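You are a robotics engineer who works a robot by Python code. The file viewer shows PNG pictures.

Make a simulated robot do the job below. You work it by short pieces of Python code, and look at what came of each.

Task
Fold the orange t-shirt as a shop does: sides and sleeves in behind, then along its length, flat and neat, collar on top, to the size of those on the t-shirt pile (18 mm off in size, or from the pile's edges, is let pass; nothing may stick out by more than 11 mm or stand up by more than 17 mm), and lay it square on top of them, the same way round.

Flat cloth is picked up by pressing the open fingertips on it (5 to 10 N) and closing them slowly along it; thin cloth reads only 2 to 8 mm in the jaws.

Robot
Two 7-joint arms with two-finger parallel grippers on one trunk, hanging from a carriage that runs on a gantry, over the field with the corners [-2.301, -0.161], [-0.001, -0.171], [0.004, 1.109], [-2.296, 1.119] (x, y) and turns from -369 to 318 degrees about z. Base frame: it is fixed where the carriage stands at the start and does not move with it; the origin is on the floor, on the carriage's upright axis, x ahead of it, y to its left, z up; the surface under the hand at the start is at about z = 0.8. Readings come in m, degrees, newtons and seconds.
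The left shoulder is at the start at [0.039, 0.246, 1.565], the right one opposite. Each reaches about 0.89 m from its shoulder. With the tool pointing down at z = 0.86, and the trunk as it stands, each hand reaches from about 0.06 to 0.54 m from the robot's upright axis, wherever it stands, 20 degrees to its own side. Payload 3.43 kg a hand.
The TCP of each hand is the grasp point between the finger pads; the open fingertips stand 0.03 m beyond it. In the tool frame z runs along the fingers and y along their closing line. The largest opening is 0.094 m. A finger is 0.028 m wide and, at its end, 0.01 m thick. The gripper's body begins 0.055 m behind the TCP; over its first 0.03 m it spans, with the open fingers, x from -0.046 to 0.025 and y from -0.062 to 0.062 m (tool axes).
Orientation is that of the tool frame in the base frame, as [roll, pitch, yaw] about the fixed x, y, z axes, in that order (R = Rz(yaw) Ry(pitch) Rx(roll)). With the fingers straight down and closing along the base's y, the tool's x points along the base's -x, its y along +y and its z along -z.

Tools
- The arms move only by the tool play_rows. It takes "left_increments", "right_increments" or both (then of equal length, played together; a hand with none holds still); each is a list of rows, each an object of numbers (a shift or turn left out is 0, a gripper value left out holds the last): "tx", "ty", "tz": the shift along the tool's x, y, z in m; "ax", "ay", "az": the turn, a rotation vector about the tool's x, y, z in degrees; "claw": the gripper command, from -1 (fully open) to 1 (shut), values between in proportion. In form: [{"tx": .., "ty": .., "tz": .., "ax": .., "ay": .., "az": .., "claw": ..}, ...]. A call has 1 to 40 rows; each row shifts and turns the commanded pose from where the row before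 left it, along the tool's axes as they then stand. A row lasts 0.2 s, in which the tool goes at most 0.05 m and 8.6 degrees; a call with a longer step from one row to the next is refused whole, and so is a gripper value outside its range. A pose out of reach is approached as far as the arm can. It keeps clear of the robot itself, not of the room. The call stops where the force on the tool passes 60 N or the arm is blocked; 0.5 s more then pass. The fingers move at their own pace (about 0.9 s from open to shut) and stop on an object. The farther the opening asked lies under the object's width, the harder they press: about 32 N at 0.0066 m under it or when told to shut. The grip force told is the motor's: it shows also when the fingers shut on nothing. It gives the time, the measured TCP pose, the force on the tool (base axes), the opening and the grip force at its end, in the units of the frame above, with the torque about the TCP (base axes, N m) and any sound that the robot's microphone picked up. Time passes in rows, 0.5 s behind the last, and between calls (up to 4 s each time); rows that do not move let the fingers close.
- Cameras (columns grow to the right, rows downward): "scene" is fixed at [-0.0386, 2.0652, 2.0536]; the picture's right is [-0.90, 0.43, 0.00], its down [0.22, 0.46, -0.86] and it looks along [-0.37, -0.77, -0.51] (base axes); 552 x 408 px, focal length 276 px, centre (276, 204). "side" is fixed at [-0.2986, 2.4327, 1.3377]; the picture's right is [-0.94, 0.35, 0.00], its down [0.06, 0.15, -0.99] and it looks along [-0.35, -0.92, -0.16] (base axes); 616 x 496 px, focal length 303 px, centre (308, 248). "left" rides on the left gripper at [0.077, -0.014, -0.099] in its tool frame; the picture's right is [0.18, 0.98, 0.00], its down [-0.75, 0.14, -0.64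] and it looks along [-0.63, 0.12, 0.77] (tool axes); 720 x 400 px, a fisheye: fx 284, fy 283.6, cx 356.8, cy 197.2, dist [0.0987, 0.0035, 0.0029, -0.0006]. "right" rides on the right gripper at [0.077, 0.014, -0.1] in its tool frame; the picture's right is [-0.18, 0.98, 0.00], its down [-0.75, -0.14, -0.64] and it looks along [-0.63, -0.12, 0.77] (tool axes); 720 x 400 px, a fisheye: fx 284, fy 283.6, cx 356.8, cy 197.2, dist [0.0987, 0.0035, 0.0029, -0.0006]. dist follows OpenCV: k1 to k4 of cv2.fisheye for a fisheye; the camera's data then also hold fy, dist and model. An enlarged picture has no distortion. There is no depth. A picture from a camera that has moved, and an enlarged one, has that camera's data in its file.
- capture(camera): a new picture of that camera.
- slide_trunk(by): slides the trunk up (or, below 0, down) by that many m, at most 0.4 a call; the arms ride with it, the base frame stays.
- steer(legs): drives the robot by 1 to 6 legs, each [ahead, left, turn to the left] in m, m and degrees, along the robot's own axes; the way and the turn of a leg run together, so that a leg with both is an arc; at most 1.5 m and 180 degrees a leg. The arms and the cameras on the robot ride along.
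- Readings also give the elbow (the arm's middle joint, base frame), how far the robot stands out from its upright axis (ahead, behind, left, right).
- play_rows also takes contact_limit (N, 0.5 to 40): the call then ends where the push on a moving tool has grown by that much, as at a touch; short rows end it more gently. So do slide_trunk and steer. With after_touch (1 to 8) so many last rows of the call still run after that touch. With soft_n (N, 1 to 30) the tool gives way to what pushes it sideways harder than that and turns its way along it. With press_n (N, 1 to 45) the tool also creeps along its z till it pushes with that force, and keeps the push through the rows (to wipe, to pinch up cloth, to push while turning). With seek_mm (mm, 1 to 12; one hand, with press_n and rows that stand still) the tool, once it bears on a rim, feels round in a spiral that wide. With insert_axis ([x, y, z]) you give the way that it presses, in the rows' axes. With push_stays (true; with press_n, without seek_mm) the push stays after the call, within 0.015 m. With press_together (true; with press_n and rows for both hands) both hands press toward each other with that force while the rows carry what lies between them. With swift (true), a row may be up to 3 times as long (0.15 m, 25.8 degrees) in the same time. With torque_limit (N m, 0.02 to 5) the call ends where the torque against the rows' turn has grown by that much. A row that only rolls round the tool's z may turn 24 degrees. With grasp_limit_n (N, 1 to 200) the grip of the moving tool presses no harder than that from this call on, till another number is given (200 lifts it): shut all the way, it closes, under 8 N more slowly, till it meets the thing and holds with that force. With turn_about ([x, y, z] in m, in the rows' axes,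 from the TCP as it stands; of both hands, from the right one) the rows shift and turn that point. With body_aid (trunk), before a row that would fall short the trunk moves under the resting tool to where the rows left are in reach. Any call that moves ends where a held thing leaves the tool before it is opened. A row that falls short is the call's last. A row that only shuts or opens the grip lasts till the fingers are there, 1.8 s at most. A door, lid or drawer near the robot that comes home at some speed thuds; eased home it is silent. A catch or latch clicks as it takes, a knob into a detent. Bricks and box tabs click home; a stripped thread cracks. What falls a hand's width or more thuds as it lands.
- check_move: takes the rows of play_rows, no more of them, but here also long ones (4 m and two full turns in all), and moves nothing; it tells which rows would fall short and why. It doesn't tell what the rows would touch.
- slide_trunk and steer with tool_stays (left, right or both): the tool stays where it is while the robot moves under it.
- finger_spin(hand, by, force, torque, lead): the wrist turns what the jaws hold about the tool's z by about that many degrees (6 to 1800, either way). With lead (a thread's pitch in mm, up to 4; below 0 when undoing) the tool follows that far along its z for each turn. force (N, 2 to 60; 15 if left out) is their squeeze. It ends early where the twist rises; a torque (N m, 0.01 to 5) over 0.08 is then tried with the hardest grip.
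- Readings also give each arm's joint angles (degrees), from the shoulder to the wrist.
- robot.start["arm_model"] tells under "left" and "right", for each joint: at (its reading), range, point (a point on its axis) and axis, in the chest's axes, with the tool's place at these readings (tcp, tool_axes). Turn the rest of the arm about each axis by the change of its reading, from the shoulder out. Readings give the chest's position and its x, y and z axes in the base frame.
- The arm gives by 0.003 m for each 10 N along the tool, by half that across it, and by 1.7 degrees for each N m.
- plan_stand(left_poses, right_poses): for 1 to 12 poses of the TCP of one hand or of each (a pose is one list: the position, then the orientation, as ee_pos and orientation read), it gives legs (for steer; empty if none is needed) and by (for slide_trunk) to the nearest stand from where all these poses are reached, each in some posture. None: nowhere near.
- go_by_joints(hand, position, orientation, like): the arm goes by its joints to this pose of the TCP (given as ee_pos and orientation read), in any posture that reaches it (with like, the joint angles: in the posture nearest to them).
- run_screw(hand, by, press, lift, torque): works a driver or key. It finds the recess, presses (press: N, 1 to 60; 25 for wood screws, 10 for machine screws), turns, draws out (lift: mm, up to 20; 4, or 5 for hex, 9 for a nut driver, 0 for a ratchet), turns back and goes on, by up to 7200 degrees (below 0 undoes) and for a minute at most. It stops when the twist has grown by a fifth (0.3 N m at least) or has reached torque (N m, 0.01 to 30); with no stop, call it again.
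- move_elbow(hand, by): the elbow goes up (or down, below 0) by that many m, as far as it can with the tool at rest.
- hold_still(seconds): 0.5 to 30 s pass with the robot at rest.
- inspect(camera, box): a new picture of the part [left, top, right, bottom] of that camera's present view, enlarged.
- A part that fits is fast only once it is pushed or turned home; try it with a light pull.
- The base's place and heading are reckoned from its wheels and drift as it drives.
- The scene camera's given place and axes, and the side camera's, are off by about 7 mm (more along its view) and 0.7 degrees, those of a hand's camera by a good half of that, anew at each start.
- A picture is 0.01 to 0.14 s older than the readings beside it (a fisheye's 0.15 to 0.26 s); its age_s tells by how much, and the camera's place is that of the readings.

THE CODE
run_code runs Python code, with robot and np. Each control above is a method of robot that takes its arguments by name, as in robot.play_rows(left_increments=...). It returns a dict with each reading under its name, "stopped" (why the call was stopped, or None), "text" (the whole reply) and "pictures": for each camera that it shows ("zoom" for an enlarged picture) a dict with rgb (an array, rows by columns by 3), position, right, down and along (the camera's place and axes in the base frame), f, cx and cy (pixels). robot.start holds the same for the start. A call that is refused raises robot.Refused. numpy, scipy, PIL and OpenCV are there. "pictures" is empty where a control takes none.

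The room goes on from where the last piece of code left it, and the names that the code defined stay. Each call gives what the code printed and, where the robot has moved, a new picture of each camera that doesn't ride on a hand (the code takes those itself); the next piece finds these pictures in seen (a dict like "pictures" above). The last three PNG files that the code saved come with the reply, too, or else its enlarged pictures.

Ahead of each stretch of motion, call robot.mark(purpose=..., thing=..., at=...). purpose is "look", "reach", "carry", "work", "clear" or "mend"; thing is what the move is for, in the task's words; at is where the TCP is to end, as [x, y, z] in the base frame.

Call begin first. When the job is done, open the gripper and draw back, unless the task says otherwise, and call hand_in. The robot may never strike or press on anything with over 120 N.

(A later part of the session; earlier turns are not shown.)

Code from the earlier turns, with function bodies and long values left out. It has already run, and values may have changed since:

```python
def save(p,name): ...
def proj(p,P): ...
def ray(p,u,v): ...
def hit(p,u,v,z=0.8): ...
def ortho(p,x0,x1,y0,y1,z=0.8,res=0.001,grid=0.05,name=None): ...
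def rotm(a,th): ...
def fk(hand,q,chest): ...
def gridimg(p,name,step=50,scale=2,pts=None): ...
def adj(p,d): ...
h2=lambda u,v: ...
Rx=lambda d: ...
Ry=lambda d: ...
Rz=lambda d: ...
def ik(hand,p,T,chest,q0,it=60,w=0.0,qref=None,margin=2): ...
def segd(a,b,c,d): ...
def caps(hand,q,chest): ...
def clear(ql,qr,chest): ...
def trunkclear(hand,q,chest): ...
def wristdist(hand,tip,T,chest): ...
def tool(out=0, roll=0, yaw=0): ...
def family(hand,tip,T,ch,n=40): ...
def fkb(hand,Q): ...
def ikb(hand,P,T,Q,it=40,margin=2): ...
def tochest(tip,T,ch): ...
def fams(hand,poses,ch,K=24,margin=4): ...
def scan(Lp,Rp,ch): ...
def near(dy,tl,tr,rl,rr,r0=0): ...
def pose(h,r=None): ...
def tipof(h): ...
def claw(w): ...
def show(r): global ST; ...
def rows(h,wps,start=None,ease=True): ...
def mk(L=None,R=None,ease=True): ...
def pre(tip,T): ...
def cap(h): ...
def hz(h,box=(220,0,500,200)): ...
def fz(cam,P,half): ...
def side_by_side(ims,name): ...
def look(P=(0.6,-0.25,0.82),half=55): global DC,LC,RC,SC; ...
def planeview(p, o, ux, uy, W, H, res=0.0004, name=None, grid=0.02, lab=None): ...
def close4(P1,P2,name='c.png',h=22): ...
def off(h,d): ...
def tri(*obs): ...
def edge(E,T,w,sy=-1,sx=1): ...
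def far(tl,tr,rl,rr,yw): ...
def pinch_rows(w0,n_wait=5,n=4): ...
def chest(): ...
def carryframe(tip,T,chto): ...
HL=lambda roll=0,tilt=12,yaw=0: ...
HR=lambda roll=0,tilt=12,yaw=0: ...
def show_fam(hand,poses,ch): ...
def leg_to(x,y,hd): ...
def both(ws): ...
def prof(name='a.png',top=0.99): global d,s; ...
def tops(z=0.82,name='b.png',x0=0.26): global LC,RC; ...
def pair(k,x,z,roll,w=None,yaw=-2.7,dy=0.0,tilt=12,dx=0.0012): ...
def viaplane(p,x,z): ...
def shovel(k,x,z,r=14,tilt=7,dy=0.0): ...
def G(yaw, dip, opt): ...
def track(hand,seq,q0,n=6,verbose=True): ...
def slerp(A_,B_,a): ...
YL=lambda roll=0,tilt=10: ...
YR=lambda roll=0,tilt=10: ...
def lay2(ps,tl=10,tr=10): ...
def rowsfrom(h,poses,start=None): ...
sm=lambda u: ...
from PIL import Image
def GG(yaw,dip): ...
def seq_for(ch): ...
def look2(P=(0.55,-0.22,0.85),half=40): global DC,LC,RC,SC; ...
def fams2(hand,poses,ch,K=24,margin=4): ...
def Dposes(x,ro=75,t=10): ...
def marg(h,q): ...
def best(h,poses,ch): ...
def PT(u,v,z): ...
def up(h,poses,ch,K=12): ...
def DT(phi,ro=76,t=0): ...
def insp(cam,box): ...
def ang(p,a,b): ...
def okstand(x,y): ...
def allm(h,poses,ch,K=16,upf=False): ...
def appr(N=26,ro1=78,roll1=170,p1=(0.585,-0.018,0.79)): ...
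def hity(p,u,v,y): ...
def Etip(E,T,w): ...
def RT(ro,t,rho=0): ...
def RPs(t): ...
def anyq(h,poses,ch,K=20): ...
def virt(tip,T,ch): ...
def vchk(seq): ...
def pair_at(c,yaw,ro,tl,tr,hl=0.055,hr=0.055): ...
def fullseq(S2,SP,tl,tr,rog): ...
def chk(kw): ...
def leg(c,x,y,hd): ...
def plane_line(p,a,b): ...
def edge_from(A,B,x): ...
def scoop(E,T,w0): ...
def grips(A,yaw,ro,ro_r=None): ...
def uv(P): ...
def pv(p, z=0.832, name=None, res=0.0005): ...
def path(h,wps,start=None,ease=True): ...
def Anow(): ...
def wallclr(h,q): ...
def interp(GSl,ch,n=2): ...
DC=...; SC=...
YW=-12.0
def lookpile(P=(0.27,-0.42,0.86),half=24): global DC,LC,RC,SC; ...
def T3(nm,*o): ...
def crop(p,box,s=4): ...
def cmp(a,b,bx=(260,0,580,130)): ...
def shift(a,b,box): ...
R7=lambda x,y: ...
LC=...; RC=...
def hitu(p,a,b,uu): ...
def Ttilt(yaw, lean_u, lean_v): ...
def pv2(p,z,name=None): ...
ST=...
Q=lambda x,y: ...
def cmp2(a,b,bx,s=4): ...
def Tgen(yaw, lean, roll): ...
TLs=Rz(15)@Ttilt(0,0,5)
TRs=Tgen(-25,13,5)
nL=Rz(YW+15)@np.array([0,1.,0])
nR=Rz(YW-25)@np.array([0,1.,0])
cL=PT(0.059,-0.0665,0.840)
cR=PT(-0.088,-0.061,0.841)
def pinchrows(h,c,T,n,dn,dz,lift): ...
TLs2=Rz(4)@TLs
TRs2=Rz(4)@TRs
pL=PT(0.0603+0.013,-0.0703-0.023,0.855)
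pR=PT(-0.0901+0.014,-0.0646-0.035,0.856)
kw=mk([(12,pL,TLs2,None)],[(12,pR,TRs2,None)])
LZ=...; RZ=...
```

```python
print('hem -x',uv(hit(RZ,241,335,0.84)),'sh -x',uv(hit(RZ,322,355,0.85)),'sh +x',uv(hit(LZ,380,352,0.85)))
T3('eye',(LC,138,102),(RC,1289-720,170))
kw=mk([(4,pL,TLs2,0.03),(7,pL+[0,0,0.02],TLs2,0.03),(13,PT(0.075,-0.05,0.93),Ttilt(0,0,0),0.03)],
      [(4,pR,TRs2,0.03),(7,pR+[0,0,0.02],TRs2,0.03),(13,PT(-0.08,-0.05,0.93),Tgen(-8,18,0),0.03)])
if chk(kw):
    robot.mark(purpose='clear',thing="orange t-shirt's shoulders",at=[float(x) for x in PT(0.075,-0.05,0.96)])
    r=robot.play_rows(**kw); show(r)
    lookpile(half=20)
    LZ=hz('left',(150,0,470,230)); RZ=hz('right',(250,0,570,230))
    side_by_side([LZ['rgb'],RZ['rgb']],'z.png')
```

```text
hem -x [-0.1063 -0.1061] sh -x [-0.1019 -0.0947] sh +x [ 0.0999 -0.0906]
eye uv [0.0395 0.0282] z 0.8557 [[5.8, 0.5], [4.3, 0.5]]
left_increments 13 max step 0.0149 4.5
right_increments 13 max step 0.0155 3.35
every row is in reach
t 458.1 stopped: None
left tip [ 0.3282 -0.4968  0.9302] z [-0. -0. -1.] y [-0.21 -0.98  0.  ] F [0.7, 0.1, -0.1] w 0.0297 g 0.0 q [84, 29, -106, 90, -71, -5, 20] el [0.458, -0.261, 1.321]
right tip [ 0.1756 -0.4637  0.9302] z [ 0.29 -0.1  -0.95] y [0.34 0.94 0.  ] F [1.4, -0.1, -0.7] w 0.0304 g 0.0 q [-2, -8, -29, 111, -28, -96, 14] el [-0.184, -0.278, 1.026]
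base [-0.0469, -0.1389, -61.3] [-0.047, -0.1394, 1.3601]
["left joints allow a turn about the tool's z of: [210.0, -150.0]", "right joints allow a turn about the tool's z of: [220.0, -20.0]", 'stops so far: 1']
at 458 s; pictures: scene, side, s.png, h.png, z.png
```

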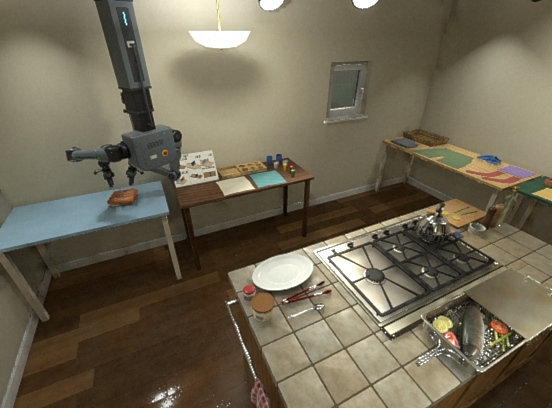

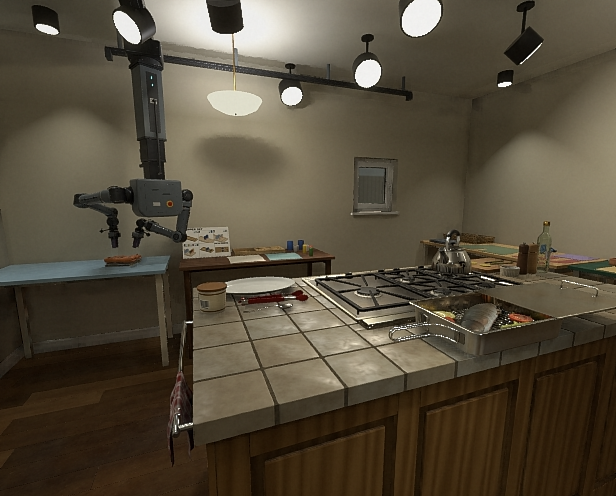

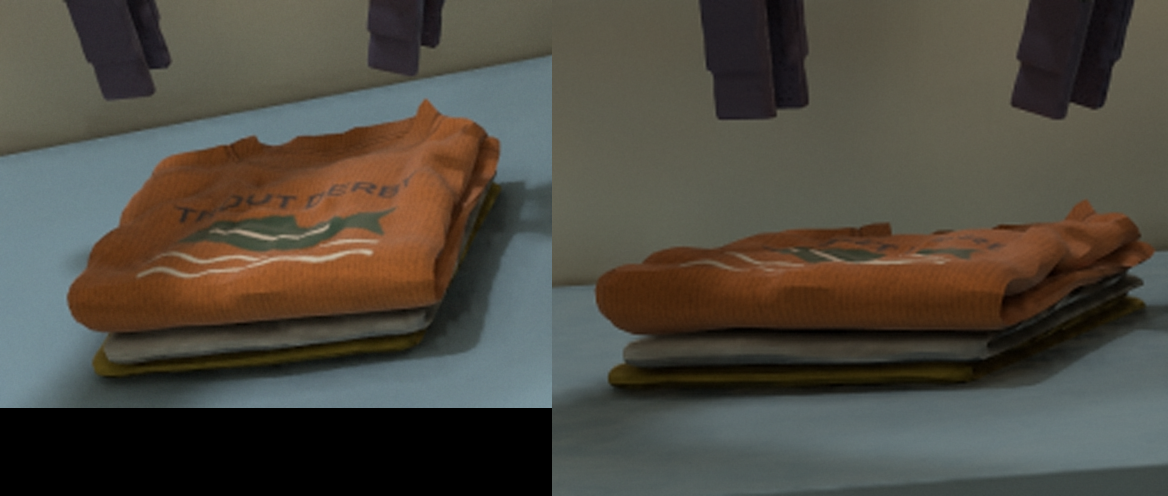

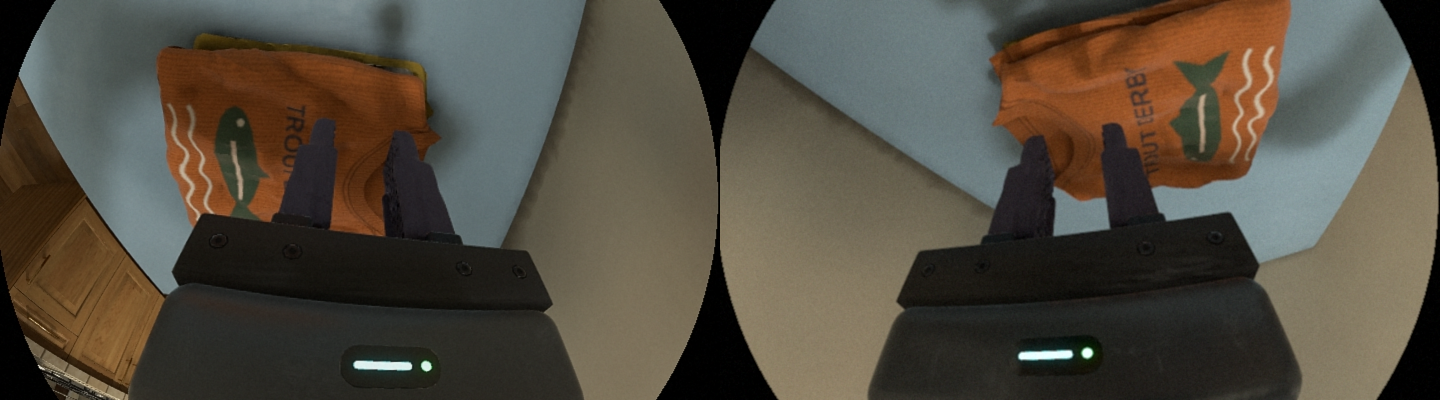

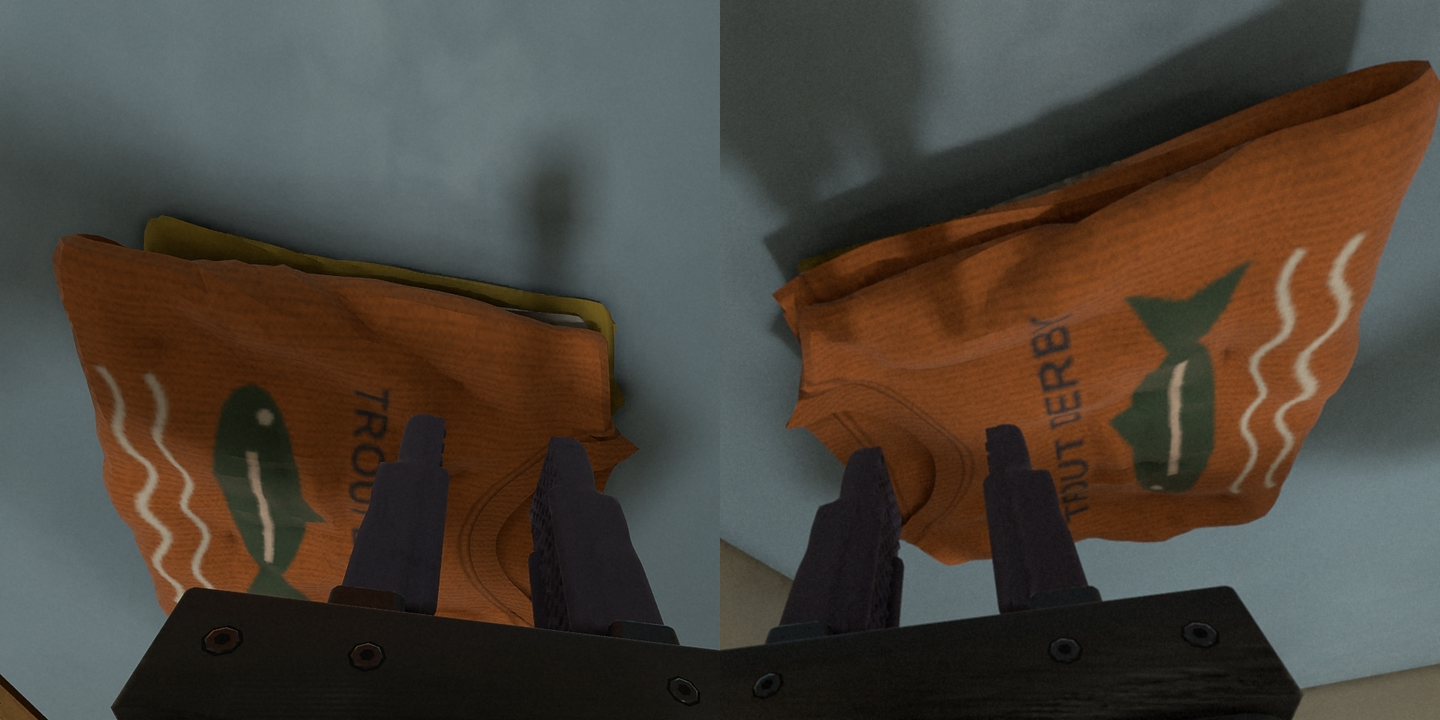

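```python
T3('eye',(LZ,265,416),R7(1157,488))
T3('fin',(LZ,324,520),R7(1109,423))
T3('stripe head',(LZ,252,452),R7(1172,474)); T3('stripe tail',(LZ,269,562),R7(1181,362))
T3('wave1 +x',(LZ,149,374),R7(1233,492)); T3('wave2 +x',(LZ,100,367),R7(1268,487))
T3('wave1 -x',R7(1301,249),(SC,377,241)); T3('wave2 -x',R7(1361,234),(SC,372,252))
T3('T top',(LZ,389,391),R7(1068,529))
T3('neck +x',(LZ,639,449),(SC,254,137)); T3('neck -x',R7(786,428),(SC,427,99)); T3('neck -x',R7(786,428),(DC,1085-552,199))
T3('hem -x',R7(773,295),(SC,499,141)); T3('hem -x',R7(773,295),(DC,1155-552,251))
T3('shoulder -x',R7(801,307),(SC,486,130))
T3('fold -x',R7(1430,63),(DC,1000-552,322)); T3('fold +x',(LZ,62,241),(SC,69,298)); T3('fold +x',(SC,68,298),(DC,596-552,292))
T3('must near +x',(LZ,147,222),(SC,94,367))
for nm,p,(a,b),z in [('shoulder +x',LZ,(603,335),0.846),('edge +x',LZ,(400,287),0.85),('edge +x',LZ,(230,262),0.853),('must far +x',LZ,(608,308),0.806),('white far +x',LZ,(587,322),0.822),('bottom -x edge',RZ,(200,228),0.834),('bottom -x edge',RZ,(450,133),0.834),('bottom -x edge',RZ,(620,77),0.834),('top -x edge',RZ,(330,225),0.852)]:
    print(nm,uv(hit(p,a,b,z)))
side_by_side([pv2(LC,0.85),pv2(RC,0.85)],'p.png')
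```

```text
eye uv [0.0473 0.0375] z 0.8597 [[-0.2, 0.0], [-0.1, 0.0]]
fin uv [-0.0064  0.0146] z 0.855 [[0.4, 0.0], [0.4, -0.0]]
stripe head uv [0.0317 0.0427] z 0.8643 [[-0.2, 0.0], [-0.2, 0.0]]
stripe tail uv [-0.0356  0.0422] z 0.8598 [[-0.5, 0.1], [-0.6, 0.1]]
wave1 +x uv [0.0597 0.0769] z 0.8653 [[2.6, -0.0], [1.8, 0.3]]
wave2 +x uv [0.0599 0.0936] z 0.8669 [[2.6, -0.1], [1.8, 0.4]]
wave1 -x uv [-0.0708  0.0765] z 0.8617 [[0.0, 0.1], [0.9, 0.2]]
wave2 -x uv [-0.0709  0.0932] z 0.8636 [[0.0, 0.0], [-0.5, -0.3]]
T top uv [ 0.068  -0.0127] z 0.8599 [[-0.5, -0.1], [-0.4, 0.1]]
neck +x uv [ 0.0537 -0.1311] z 0.8408 [[0.1, 0.1], [-1.1, 0.9]]
neck -x uv [-0.0606 -0.1242] z 0.8601 [[-0.1, 0.0], [-0.2, -0.2]]
neck -x uv [-0.0614 -0.1235] z 0.8612 [[-0.0, 0.1], [0.5, 0.1]]
hem -x uv [-0.1011 -0.108 ] z 0.8317 [[-0.1, -0.0], [-1.0, -0.3]]
hem -x uv [-0.1013 -0.1079] z 0.8321 [[-0.2, -0.2], [-4.3, -0.9]]
shoulder -x uv [-0.1007 -0.0943] z 0.847 [[0.0, 0.2], [1.4, 0.2]]
fold -x uv [-0.1007  0.1127] z 0.8371 [[-0.1, -0.9], [-9.8, -4.6]]
fold +x uv [0.0989 0.1007] z 0.8584 [[-0.3, -0.3], [3.7, -1.2]]
fold +x uv [0.1063 0.0911] z 0.8528 [[-1.1, 0.3], [1.4, -0.4]]
must near +x uv [0.0993 0.0977] z 0.8073 [[-0.3, -0.4], [5.7, -1.8]]
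shoulder +x [ 0.1016 -0.0948]
edge +x [ 0.1045 -0.013 ]
edge +x [0.1018 0.0473]
must far +x [ 0.1038 -0.1042]
white far +x [ 0.0997 -0.0927]
bottom -x edge [-0.106  -0.0444]
bottom -x edge [-0.1062  0.0406]
bottom -x edge [-0.1041  0.0895]
top -x edge [-0.1009 -0.0017]
at 458 s; pictures: p.png
```

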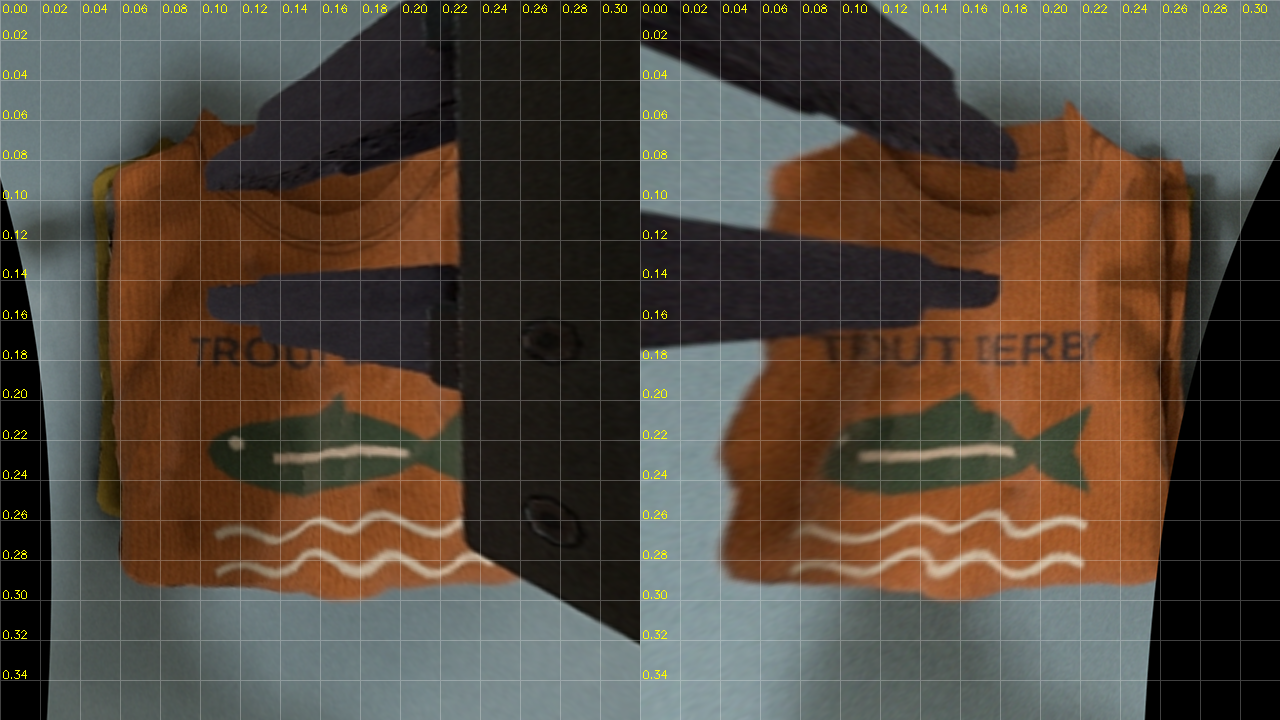

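```python
TV=Ttilt(0,0,0); TRp=Tgen(-4,20,0); w=0.044
Lw=[(6,PT(0.077,0.045,0.90),TV,w),(8,PT(0.077,0.058,0.878),TV,w),(13,PT(0.077,0.061,0.842),TV,w),(15,PT(0.077,0.061,0.842),TV,w),(19,PT(0.075,0.061,0.885),TV,w),
    (23,PT(0.025,0.061,0.895),TV,w),(26,PT(0.006,0.061,0.876),TV,w),(31,PT(0.006,0.061,0.843),TV,w),(33,PT(0.006,0.061,0.843),TV,w),(37,PT(0.012,0.058,0.89),TV,w),(40,PT(0.03,0.045,0.925),TV,w)]
TRq=Tgen(-4,28,0)
Rw=[(6,PT(-0.076,0.045,0.902),TRp,w),(8,PT(-0.075,0.058,0.88),TRp,w),(13,PT(-0.075,0.060,0.844),TRp,w),(15,PT(-0.075,0.060,0.844),TRp,w),(19,PT(-0.079,0.055,0.888),TRp,w),
    (23,PT(-0.080,-0.03,0.90),TRq,w),(26,PT(-0.074,-0.058,0.878),TRq,w),(31,PT(-0.072,-0.060,0.844),TRq,w),(33,PT(-0.072,-0.060,0.844),TRq,w),(37,PT(-0.08,-0.056,0.89),TRq,w),(40,PT(-0.10,-0.04,0.925),TRq,w)]
kw=mk(Lw,Rw); ok=chk(kw)
ch=chest(); ql=np.array(ST['left_joint angles']); qr=np.array(ST['right_joint angles'])
for l_,r_ in zip(Lw,Rw):
    e1,ql=track('left',[(l_[1],l_[2],ch)],ql,verbose=False,n=3); e2,qr=track('right',[(r_[1],r_[2],ch)],qr,verbose=False,n=3)
    print('  ',l_[0],round(e1,4),round(e2,4),qr.round(),'arms',round(clear(ql,qr,ch),3))
```

```text
left_increments 40 max step 0.0204 0.05
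right_increments 40 max step 0.0277 2.75
every row is in reach
   6 0.0 0.0 [  1.   1. -48. 109. -25. -89.  28.] arms 0.095
   8 0.0001 0.0 [  3.   3. -53. 106. -23. -86.  32.] arms 0.094
   13 0.0 0.0 [  6.   6. -57. 102. -21. -80.  34.] arms 0.094
   15 0.0 0.0 [  6.   6. -57. 102. -21. -80.  35.] arms 0.094
   19 0.0 0.0 [  2.   3. -52. 108. -24. -87.  31.] arms 0.096
   23 0.0 0.0 [ -3.   4. -35. 112. -31. -78.  22.] arms 0.061
   26 0.0001 0.0003 [ -2.   4. -31. 107. -33. -74.  20.] arms 0.042
   31 0.0 0.0 [  1.   8. -36. 102. -28. -68.  21.] arms 0.041
   33 0.0 0.0 [  1.   8. -36. 102. -28. -68.  21.] arms 0.041
   37 0.0 0.0 [ -3.   3. -29. 110. -36. -76.  22.] arms 0.052
   40 0.0 0.0 [ -8.  -2. -26. 118. -41. -83.  21.] arms 0.086
at 458 s; pictures: scene, side
```

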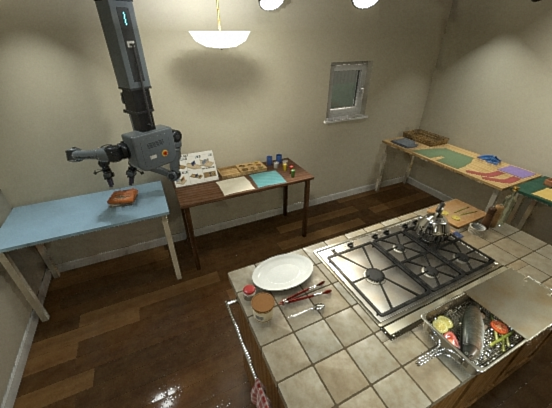

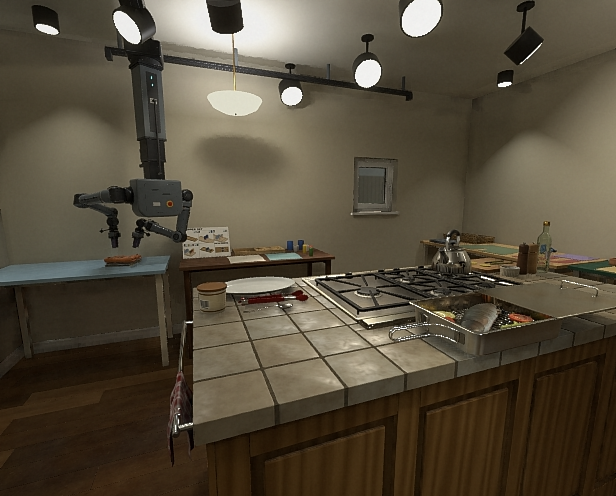

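```python
robot.mark(purpose='work',thing="orange t-shirt's fold, patted flat",at=[float(x) for x in PT(0.006,0.061,0.873)])
r=robot.play_rows(**kw); show(r)
kw=mk([(7,PT(0.06,0.0,0.985),TV,0.094)],[(7,PT(-0.115,-0.01,0.972),Tgen(0,32,0),0.094)])
if r['stopped'] is None and chk(kw):
    robot.mark(purpose='clear',thing="orange t-shirt on the t-shirt pile",at=[float(x) for x in PT(0.06,0.0,1.015)])
    r=robot.play_rows(**kw); show(r)
lookpile(half=20)
LZ=hz('left',(230,0,490,230)); RZ=hz('right',(210,0,510,190))
side_by_side([LZ['rgb'],RZ['rgb']],'z.png')
```

```text
t 466.6 stopped: None
left tip [ 0.3038 -0.3941  0.9254] z [ 0.  0. -1.] y [-0.21 -0.98 -0.01] F [0.0, -0.3, 0.6] w 0.0437 g 0.1 q [83, 40, -108, 113, -72, -14, 31] el [0.492, -0.205, 1.317]
right tip [ 0.1594 -0.4497  0.9242] z [ 0.45 -0.13 -0.88] y [ 0.28  0.96 -0.  ] F [4.0, -0.1, 0.6] w 0.0444 g 0.1 q [-8, -1, -26, 118, -41, -83, 21] el [-0.234, -0.265, 1.021]
base [-0.0469, -0.1389, -61.3] [-0.0471, -0.1393, 1.3602]
["left joints allow a turn about the tool's z of: [210.0, -140.0]", "right joints allow a turn about the tool's z of: [250.0, -240.0]", 'stops so far: 1']
left_increments 7 max step 0.0155 0.07
right_increments 7 max step 0.0111 1.13
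every row is in reach
t 468.5 stopped: None
left tip [ 0.3233 -0.4457  0.9848] z [ 0.   -0.01 -1.  ] y [-0.21 -0.98  0.01] F [-1.0, 0.5, -0.8] w 0.0936 g 0.0 q [95, 36, -112, 108, -71, -2, 30] el [0.482, -0.227, 1.376]
right tip [ 0.1504 -0.4172  0.9722] z [ 0.52 -0.11 -0.85] y [ 0.21  0.98 -0.  ] F [2.6, -3.7, 0.8] w 0.0941 g 0.1 q [-16, -8, -24, 127, -46, -87, 14] el [-0.222, -0.205, 1.032]
base [-0.0469, -0.1389, -61.3] [-0.0471, -0.1394, 1.3605]
["left joints allow a turn about the tool's z of: [210.0, -140.0]", "right joints allow a turn about the tool's z of: [230.0, 0.0]", 'stops so far: 1']
at 468 s; pictures: scene, side, s.png, h.png, z.png
```

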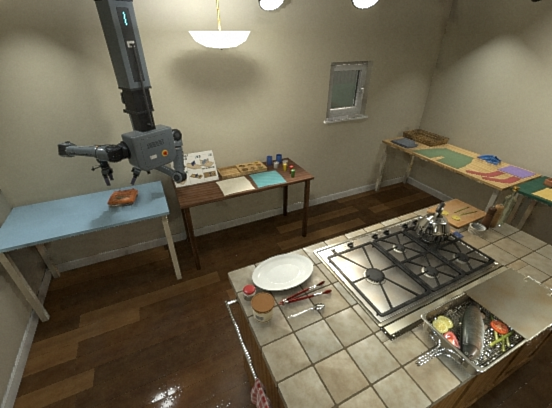

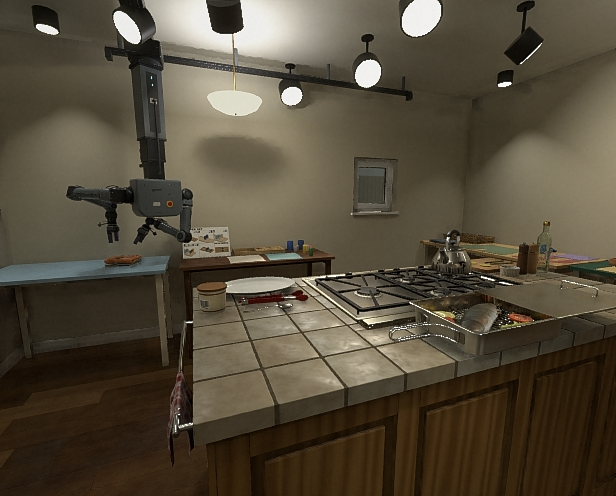

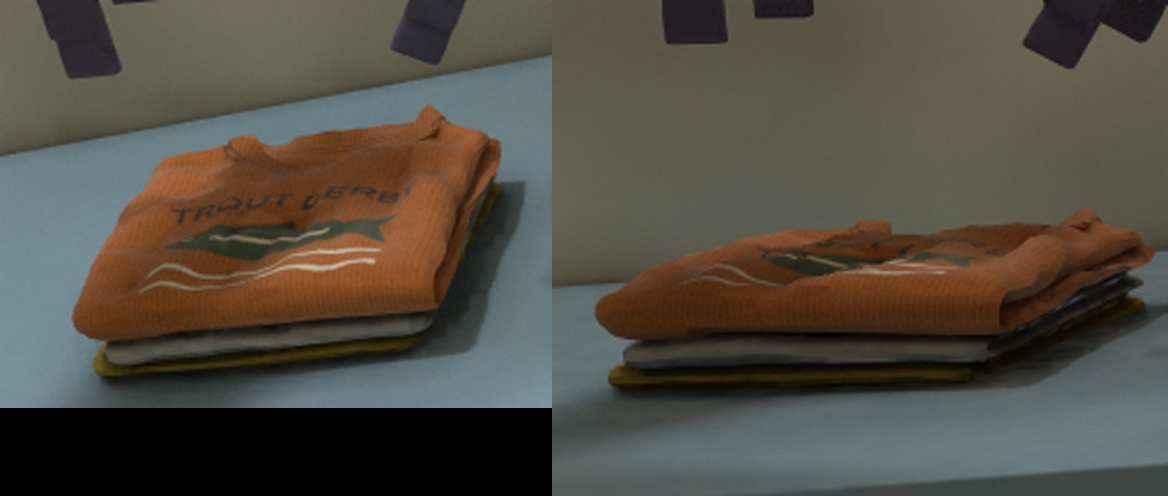

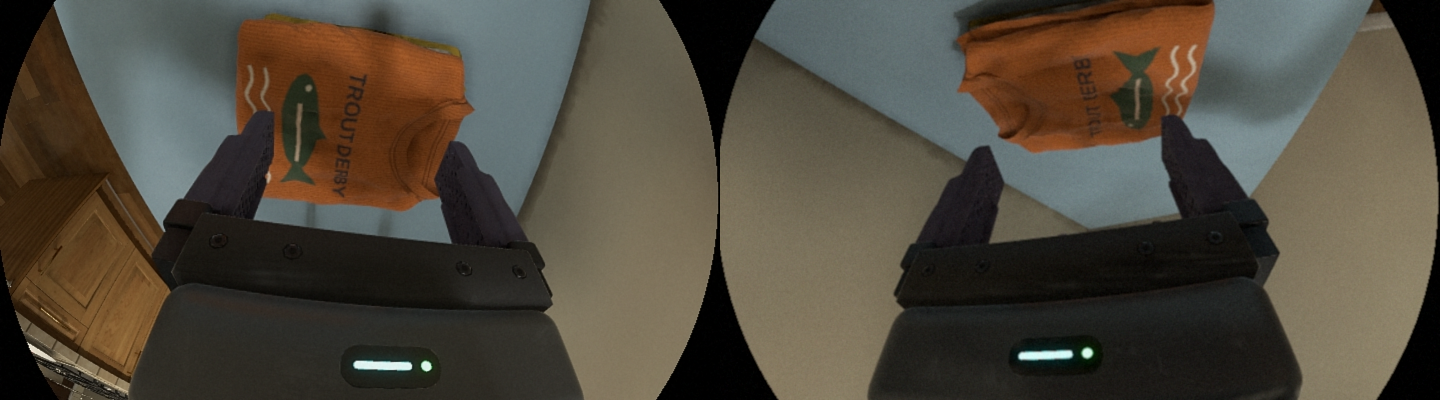

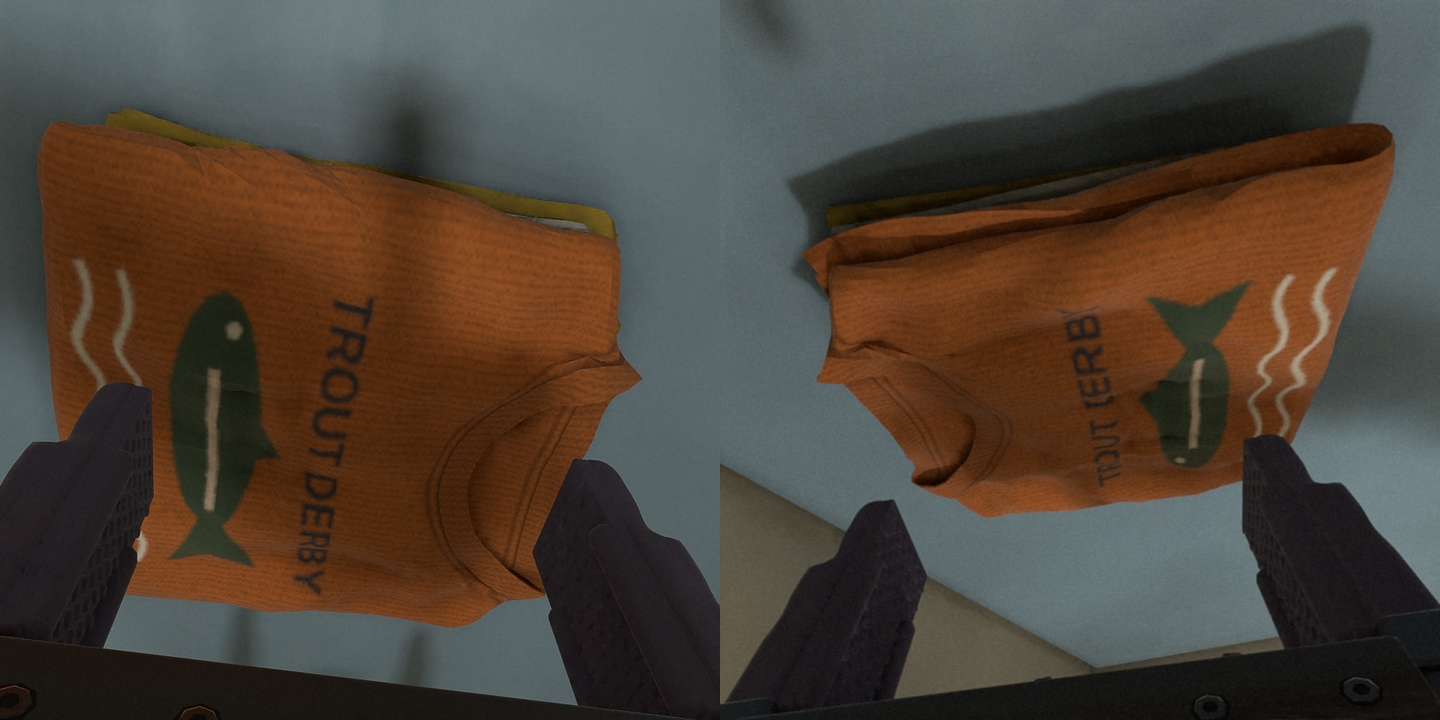

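```python
T3('eye',(LZ,234,330),R7(1181,461)); T3('fin',(LZ,280,456),R7(1139,399))
T3('stripe head',(LZ,215,369),R7(1194,448)); T3('stripe tail',(LZ,210,510),R7(1199,359))
T3('tail top',(LZ,254,565),R7(1148,298)); T3('tail bottom',(LZ,170,559),R7(1250,281))
T3('T top',(LZ,374,299),R7(1099,487)); T3('collar inner V',(LZ,469,480),R7(973,422)); T3('collar outer V',(LZ,438,485),R7(1003,425))
T3('neck +x',(LZ,642,378),R7(912,484)); T3('neck +x',(LZ,642,378),(SC,254,136))
T3('neck -x',R7(817,381),(SC,429,104))
T3('wave1 +x',(LZ,121,269),(SC,146,279)); T3('wave2 +x',(LZ,78,259),(SC,141,291))
T3('wave1 -x',R7(1291,275),(SC,380,250)); T3('wave2 -x',R7(1333,268),(SC,374,261))
T3('hem -x',R7(803,255),(SC,500,141)); T3('shoulder -x',R7(832,266),(SC,489,135))
T3('fold -x',R7(1391,132),(SC,435,296)); T3('fold +x',(LZ,46,128),(SC,73,318))
T3('must near +x',(LZ,110,113),(SC,94,367))
for nm,s,d in [('+x corner',(73,318),(595-552,311)),('-x corner',(435,296),(1000-552,315)),('white near +x',(106,351),(623-552,358)),('white near -x',(430,321),(986-552,350))]:
    T3(nm,(SC,*s),(DC,*d))
print('fold, left cam',[uv(hit(LZ,a,b,0.843)).tolist() for a,b in [(38,170),(45,290),(54,400)]])
print('fold, right cam',[uv(hit(RZ,a,b,0.843)).tolist() for a,b in [(674,150),(645,250),(610,350),(578,430)]])
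print('+x edge',[uv(hit(LZ,a,b,0.845)).tolist() for a,b in [(80,125),(250,150),(400,180),(520,218),(612,240)]])
print('-x edge',[uv(hit(RZ,a,b,0.834)).tolist() for a,b in [(120,230),(250,210),(400,178),(520,145),(640,124)]])
side_by_side([pv2(LC,0.845),pv2(RC,0.845)],'p.png')
S2=fz('scene',(0.27,-0.41,0.84),17); D2=fz('side',(0.27,-0.41,0.84),18); side_by_side([S2['rgb'],D2['rgb']],'s.png')
```

```text
eye uv [0.0485 0.0409] z 0.8617 [[-1.8, -0.1], [-1.2, 0.1]]
fin uv [-0.0047  0.0181] z 0.8538 [[-2.8, -0.3], [-2.6, 0.5]]
stripe head uv [0.0331 0.047 ] z 0.864 [[-2.5, -0.1], [-1.9, 0.2]]
stripe tail uv [-0.0341  0.0458] z 0.8606 [[-2.6, -0.0], [-2.9, 0.3]]
tail top uv [-0.0671  0.0236] z 0.8538 [[-3.2, -0.2], [-4.3, 0.8]]
tail bottom uv [-0.0687  0.064 ] z 0.8571 [[-2.9, 0.2], [-4.0, 0.3]]
T top uv [ 0.0685 -0.0094] z 0.8586 [[0.4, 0.1], [0.3, -0.1]]
collar inner V uv [-0.0033 -0.07  ] z 0.8483 [[-0.6, -0.2], [-0.5, 0.3]]
collar outer V uv [-0.0048 -0.054 ] z 0.855 [[-2.2, -0.7], [-2.0, 0.9]]
neck +x uv [ 0.0544 -0.1296] z 0.842 [[0.2, 0.1], [0.2, -0.1]]
neck +x uv [ 0.0542 -0.1299] z 0.8413 [[0.0, 0.2], [-2.6, 2.1]]
neck -x uv [-0.0609 -0.1238] z 0.8566 [[0.1, -0.0], [-0.5, -0.4]]
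wave1 +x uv [0.0608 0.0826] z 0.8567 [[-0.2, -0.2], [3.3, -1.6]]
wave2 +x uv [0.061  0.0977] z 0.8563 [[-0.1, -0.1], [1.4, -0.8]]
wave1 -x uv [-0.07    0.0806] z 0.8595 [[0.1, -0.4], [-3.9, -2.4]]
wave2 -x uv [-0.0701  0.0962] z 0.8603 [[0.1, -0.3], [-3.6, -2.1]]
hem -x uv [-0.1013 -0.1056] z 0.8339 [[-0.1, -0.3], [-3.2, -1.6]]
shoulder -x uv [-0.1016 -0.0929] z 0.8437 [[0.1, 0.1], [0.8, 0.3]]
fold -x uv [-0.102   0.1113] z 0.8395 [[0.1, -0.6], [-5.3, -2.3]]
fold +x uv [0.0976 0.1079] z 0.8483 [[-0.2, -0.3], [4.0, -1.3]]
must near +x uv [0.1008 0.0982] z 0.8072 [[-0.2, -0.2], [2.8, -1.0]]
+x corner uv [0.1031 0.1012] z 0.8441 [[-0.6, 0.1], [0.7, -0.3]]
-x corner uv [-0.1051  0.1119] z 0.8381 [[0.4, -0.5], [-0.8, 0.2]]
white near +x uv [0.0931 0.0983] z 0.8171 [[-0.6, 0.1], [0.7, -0.3]]
white near -x uv [-0.0956  0.1079] z 0.8182 [[-1.0, 0.2], [1.2, -0.4]]
fold, left cam [[0.0837, 0.1137], [0.0433, 0.1152], [-0.0022, 0.1159]]
fold, right cam [[-0.098, 0.1128], [-0.0587, 0.1161], [-0.0018, 0.1179], [0.0664, 0.1175]]
+x edge [[0.1, 0.0978], [0.1039, 0.0414], [0.1051, -0.011], [0.102, -0.0565], [0.1016, -0.0924]]
-x edge [[-0.1073, -0.0867], [-0.1038, -0.0372], [-0.1031, 0.0189], [-0.105, 0.0612], [-0.1029, 0.1022]]
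at 468 s; pictures: p.png, s.png
```

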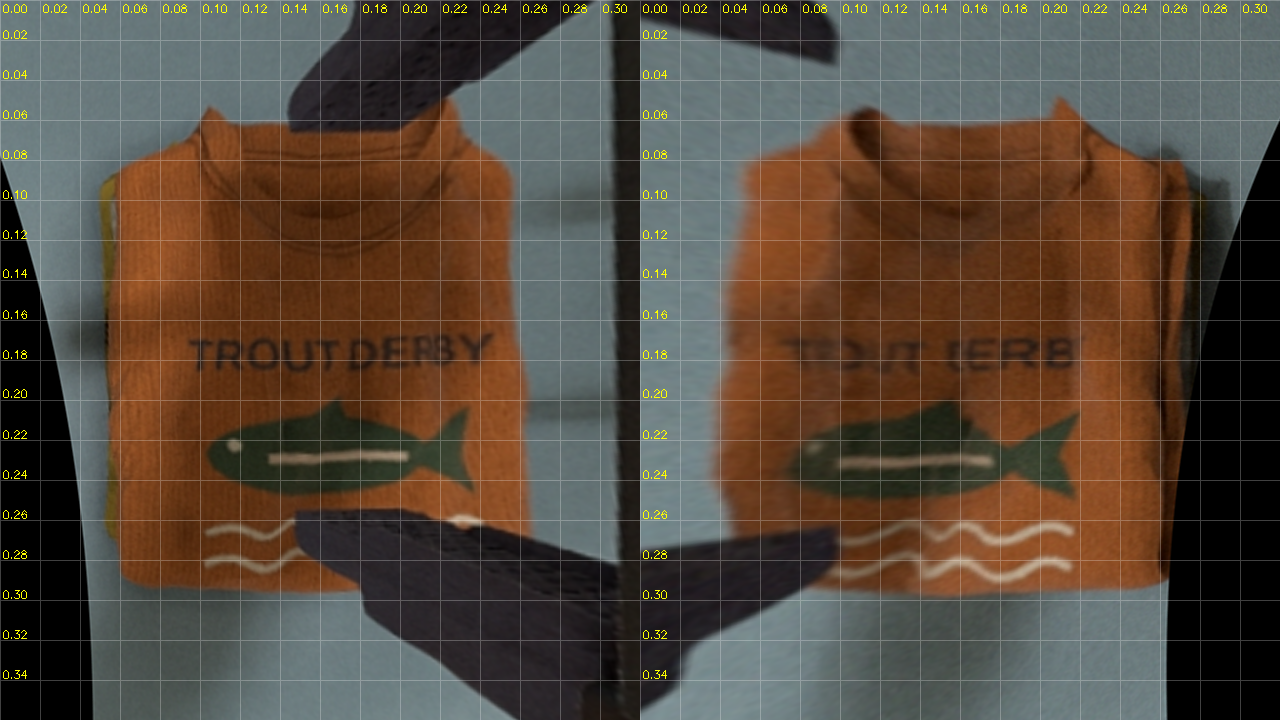

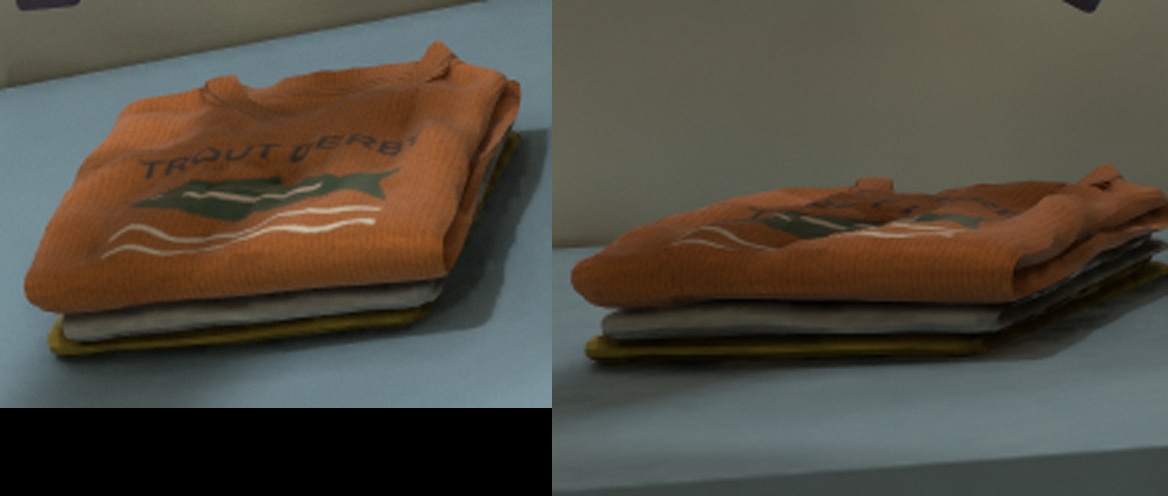

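```python
RZ2=hz('right',(215,0,295,80)); S2=fz('scene',(0.155,-0.51,0.84),8); D2=fz('side',(0.155,-0.51,0.84),8)
Image.fromarray(RZ2['rgb']).save('z.png'); side_by_side([S2['rgb'],D2['rgb']],'s.png')
print(RZ2['rgb'].shape,S2['rgb'].shape)
```

```text
(720, 720, 3) (408, 552, 3)
at 468 s; pictures: z.png, s.png
```

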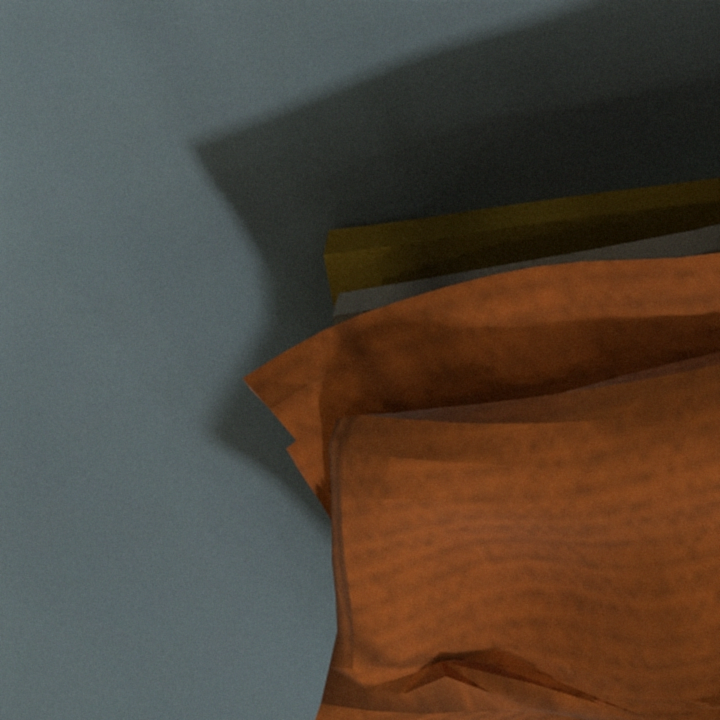

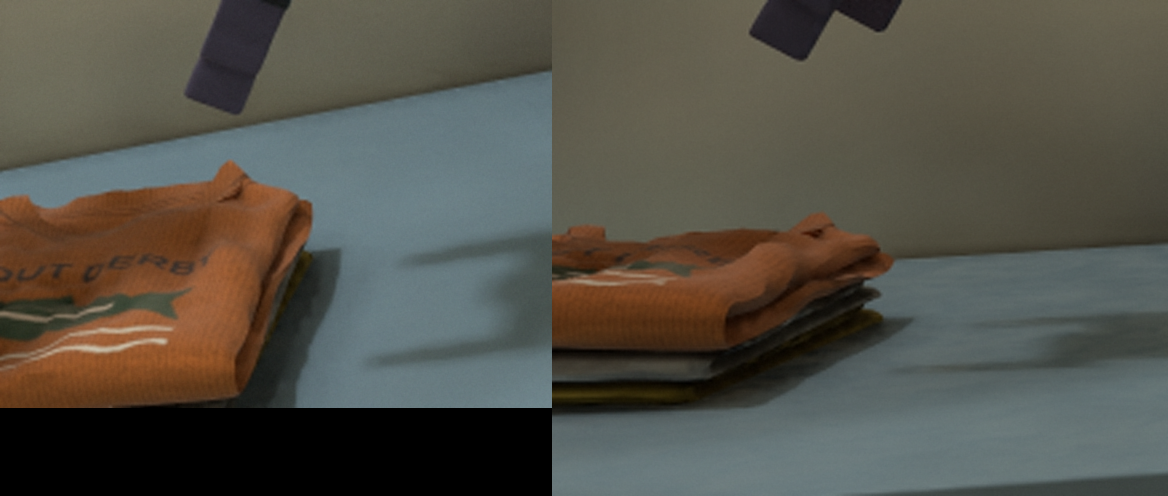

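```python
a=T3('hem tip',(RZ2,246,379),(S2,312,203),(D2,893-552,258))
b=T3('shoulder corner',(RZ2,338,418),(S2,299,197),(D2,878-552,240))
T3('must corner',(RZ2,327,232),(S2,313,254),(D2,883-552,316))
print('tip past shoulder corner',(uv(a)-uv(b)).round(4))
print('shoulder edge',[uv(hit(RZ2,x,y,z)).tolist() for x,y,z in [(338,418,b[2]),(332,520,0.847),(337,630,0.849)]])
```

```text
hem tip uv [-0.1016 -0.1057] z 0.8338 [[-0.9, -2.0], [-3.3, -1.8], [-5.1, -1.9]]
shoulder corner uv [-0.1018 -0.0929] z 0.8443 [[0.4, 0.3], [1.1, -1.5], [-0.6, 1.6]]
must corner uv [-0.0962 -0.0998] z 0.8031 [[-0.8, -1.8], [-2.6, -0.7], [-5.3, -2.4]]
tip past shoulder corner [ 0.0002 -0.0128]
shoulder edge [[-0.1019, -0.093], [-0.0912, -0.1], [-0.0771, -0.1077]]
at 468 s; pictures: none, as the robot has not moved
```

```python
TK=Tgen(-45,10,20)
print(TK.round(2), 'lead edge', uv(PT(-0.1018,-0.1046,0.8225)+0.016*TK[:,1]), (PT(-0.1018,-0.1046,0.8225)+0.016*TK[:,1])[2])
Rw=[(9,PT(-0.135,-0.11,0.90),Tgen(-36,15,15),0.012),(16,PT(-0.127,-0.130,0.826),TK,0.012),(23,PT(-0.1018,-0.1046,0.8228),TK,0.012),(25,PT(-0.1018,-0.1046,0.8228),TK,0.012),(29,PT(-0.124,-0.127,0.832),TK,0.012),(33,PT(-0.137,-0.115,0.90),Tgen(-38,15,14),0.012),(40,PT(-0.13,-0.06,0.965),Tgen(-15,28,3),0.094)]
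kw=mk(None,Rw); ok=chk(kw)
ch=chest(); ql=np.array(ST['left_joint angles']); qr=np.array(ST['right_joint angles'])
for w_ in Rw:
    e2,qr=track('right',[(w_[1],w_[2],ch)],qr,verbose=False)
    print('  ',w_[0],round(e2,4),qr.round(),'wall',round(wallclr('right',qr),3),'arms',round(clear(ql,qr,ch),3),'elR',fk('right',qr,ch)[2][3].round(3))
```

```text
[[-0.49  0.79  0.38]
 [ 0.86  0.51  0.04]
 [-0.16  0.34 -0.93]] lead edge [-0.0913 -0.0939] 0.8279723222932107
right_increments 40 max step 0.0222 5.72
right hand would fall short: row 12, 13, 14, 15, 16, 18, 19, 20, 21, 22, 32 (row 12: the arm would meet the robot's body; short by 0.014 m and 2.0 degrees; another posture of the arm reaches the last pose; with body_aid the robot looks for a place from which the rows are in reach)
   9 0.0 [-11. -18.  -6. 114. -27. -93.  16.] wall 0.134 arms 0.144 elR [-0.165 -0.214  1.039]
   16 0.0 [ -7. -19.   1. 100. -22. -84.  14.] wall 0.111 arms 0.176 elR [-0.151 -0.231  1.039]
   23 0.0002 [ -7. -16.  -6.  98. -21. -82.  22.] wall 0.13 arms 0.143 elR [-0.161 -0.238  1.035]
   25 0.0002 [ -7. -16.  -6.  97. -25. -81.  25.] wall 0.13 arms 0.143 elR [-0.162 -0.241  1.034]
   29 0.0002 [ -7. -19.   2. 100. -31. -85.  23.] wall 0.113 arms 0.17 elR [-0.152 -0.236  1.038]
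   33 0.0003 [-10. -17.  -6. 114. -31. -92.  23.] wall 0.133 arms 0.145 elR [-0.17  -0.221  1.036]
   40 0.0 [-14.  -6. -21. 127. -35. -90.  18.] wall 0.19 arms 0.141 elR [-0.229 -0.224  1.028]
at 468 s; pictures: scene, side
```

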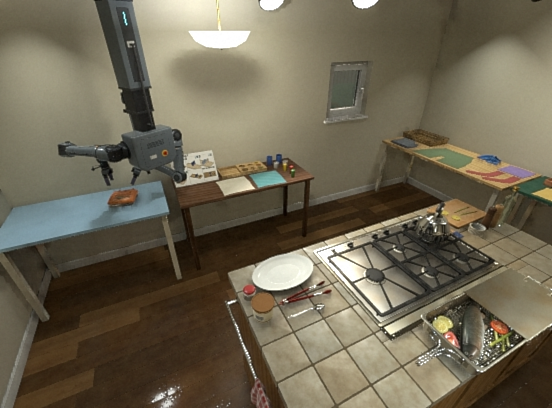

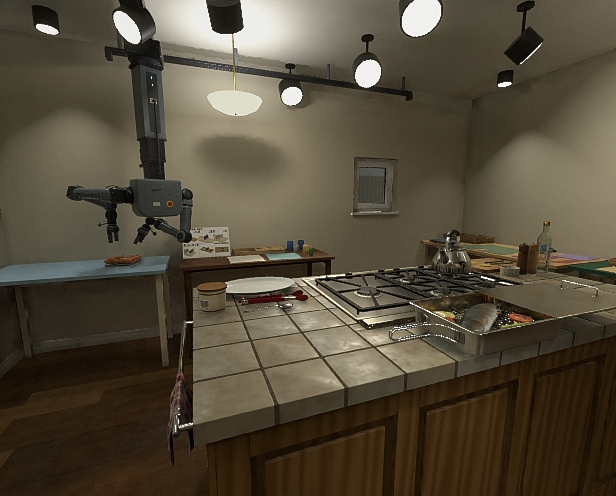

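```python
def nudge(lean,roll):
    TK=Tgen(-45,lean,roll); end=PT(-0.0912,-0.094,0.8275)-0.016*TK[:,1]; n=Rz(YW-45)@np.array([0,1.,0])
    Tm=Tgen(-36,lean+4,roll*0.75)
    return [(9,PT(-0.135,-0.11,0.90),Tm,0.012),(16,end-0.035*n+[0,0,0.003],TK,0.012),(23,end,TK,0.012),(25,end,TK,0.012),(29,end-0.032*n+[0,0,0.009],TK,0.012),(33,PT(-0.137,-0.115,0.90),Tm,0.012),(40,PT(-0.125,-0.06,0.965),Tgen(-15,30,3),0.094)]
for lean,roll in [(16,15),(20,15),(24,15),(20,10),(28,15)]:
    Rw=nudge(lean,roll); print(lean,roll,robot.check_move(**mk(None,Rw))['text'][:150])
```

```text
16 15 every row is in reach
20 15 every row is in reach
24 15 every row is in reach
20 10 every row is in reach
28 15 every row is in reach
at 468 s; pictures: scene, side
```

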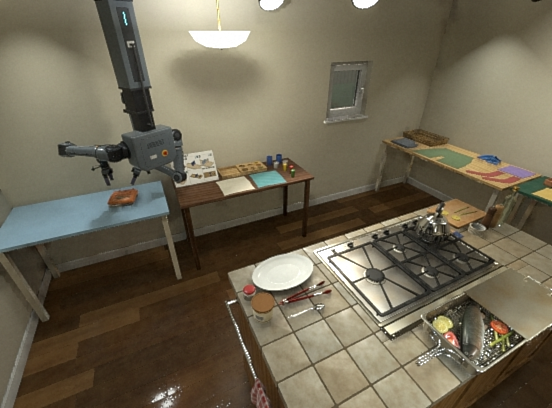

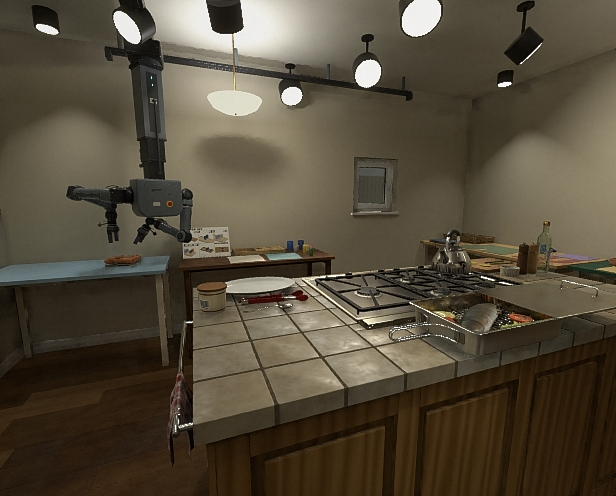

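```python
Rw=nudge(18,16)
kw=mk(None,Rw[:4])
if chk(kw):
    robot.mark(purpose='work',thing="orange t-shirt's hem tip, tucked in",at=[float(x) for x in Rw[3][1]-0.03*Rw[3][2][:,2]])
    r=robot.play_rows(**kw); show(r)
    S2=fz('scene',(0.17,-0.49,0.84),11); D2=fz('side',(0.17,-0.49,0.84),11); side_by_side([S2['rgb'],D2['rgb']],'s.png')
    RZ3=hz('right',(300,40,500,220)); LZ3=hz('left',(230,0,490,230)); side_by_side([LZ3['rgb'],RZ3['rgb']],'z.png')
```

```text
right_increments 25 max step 0.0168 5.39
every row is in reach
t 473.6 stopped: None
left tip [ 0.3232 -0.4454  0.9843] z [ 0. -0. -1.] y [-0.21 -0.98  0.  ] F [0.4, 1.3, 0.2] w 0.0936 g 0.1 q [95, 36, -112, 108, -71, -2, 30] el [0.482, -0.228, 1.376]
right tip [ 0.1433 -0.5117  0.8229] z [ 0.39 -0.12 -0.91] y [0.8  0.53 0.28] F [4.3, -3.9, -0.8] w 0.012 g 0.0 q [-7, -2, -21, 101, -19, -72, 37] el [-0.23, -0.271, 1.021]
base [-0.0469, -0.1389, -61.3] [-0.0471, -0.1394, 1.36]
["right joints allow a turn about the tool's z of: [50.0, -340.0]", 'stops so far: 1']
at 474 s; pictures: scene, side, s.png, z.png
```

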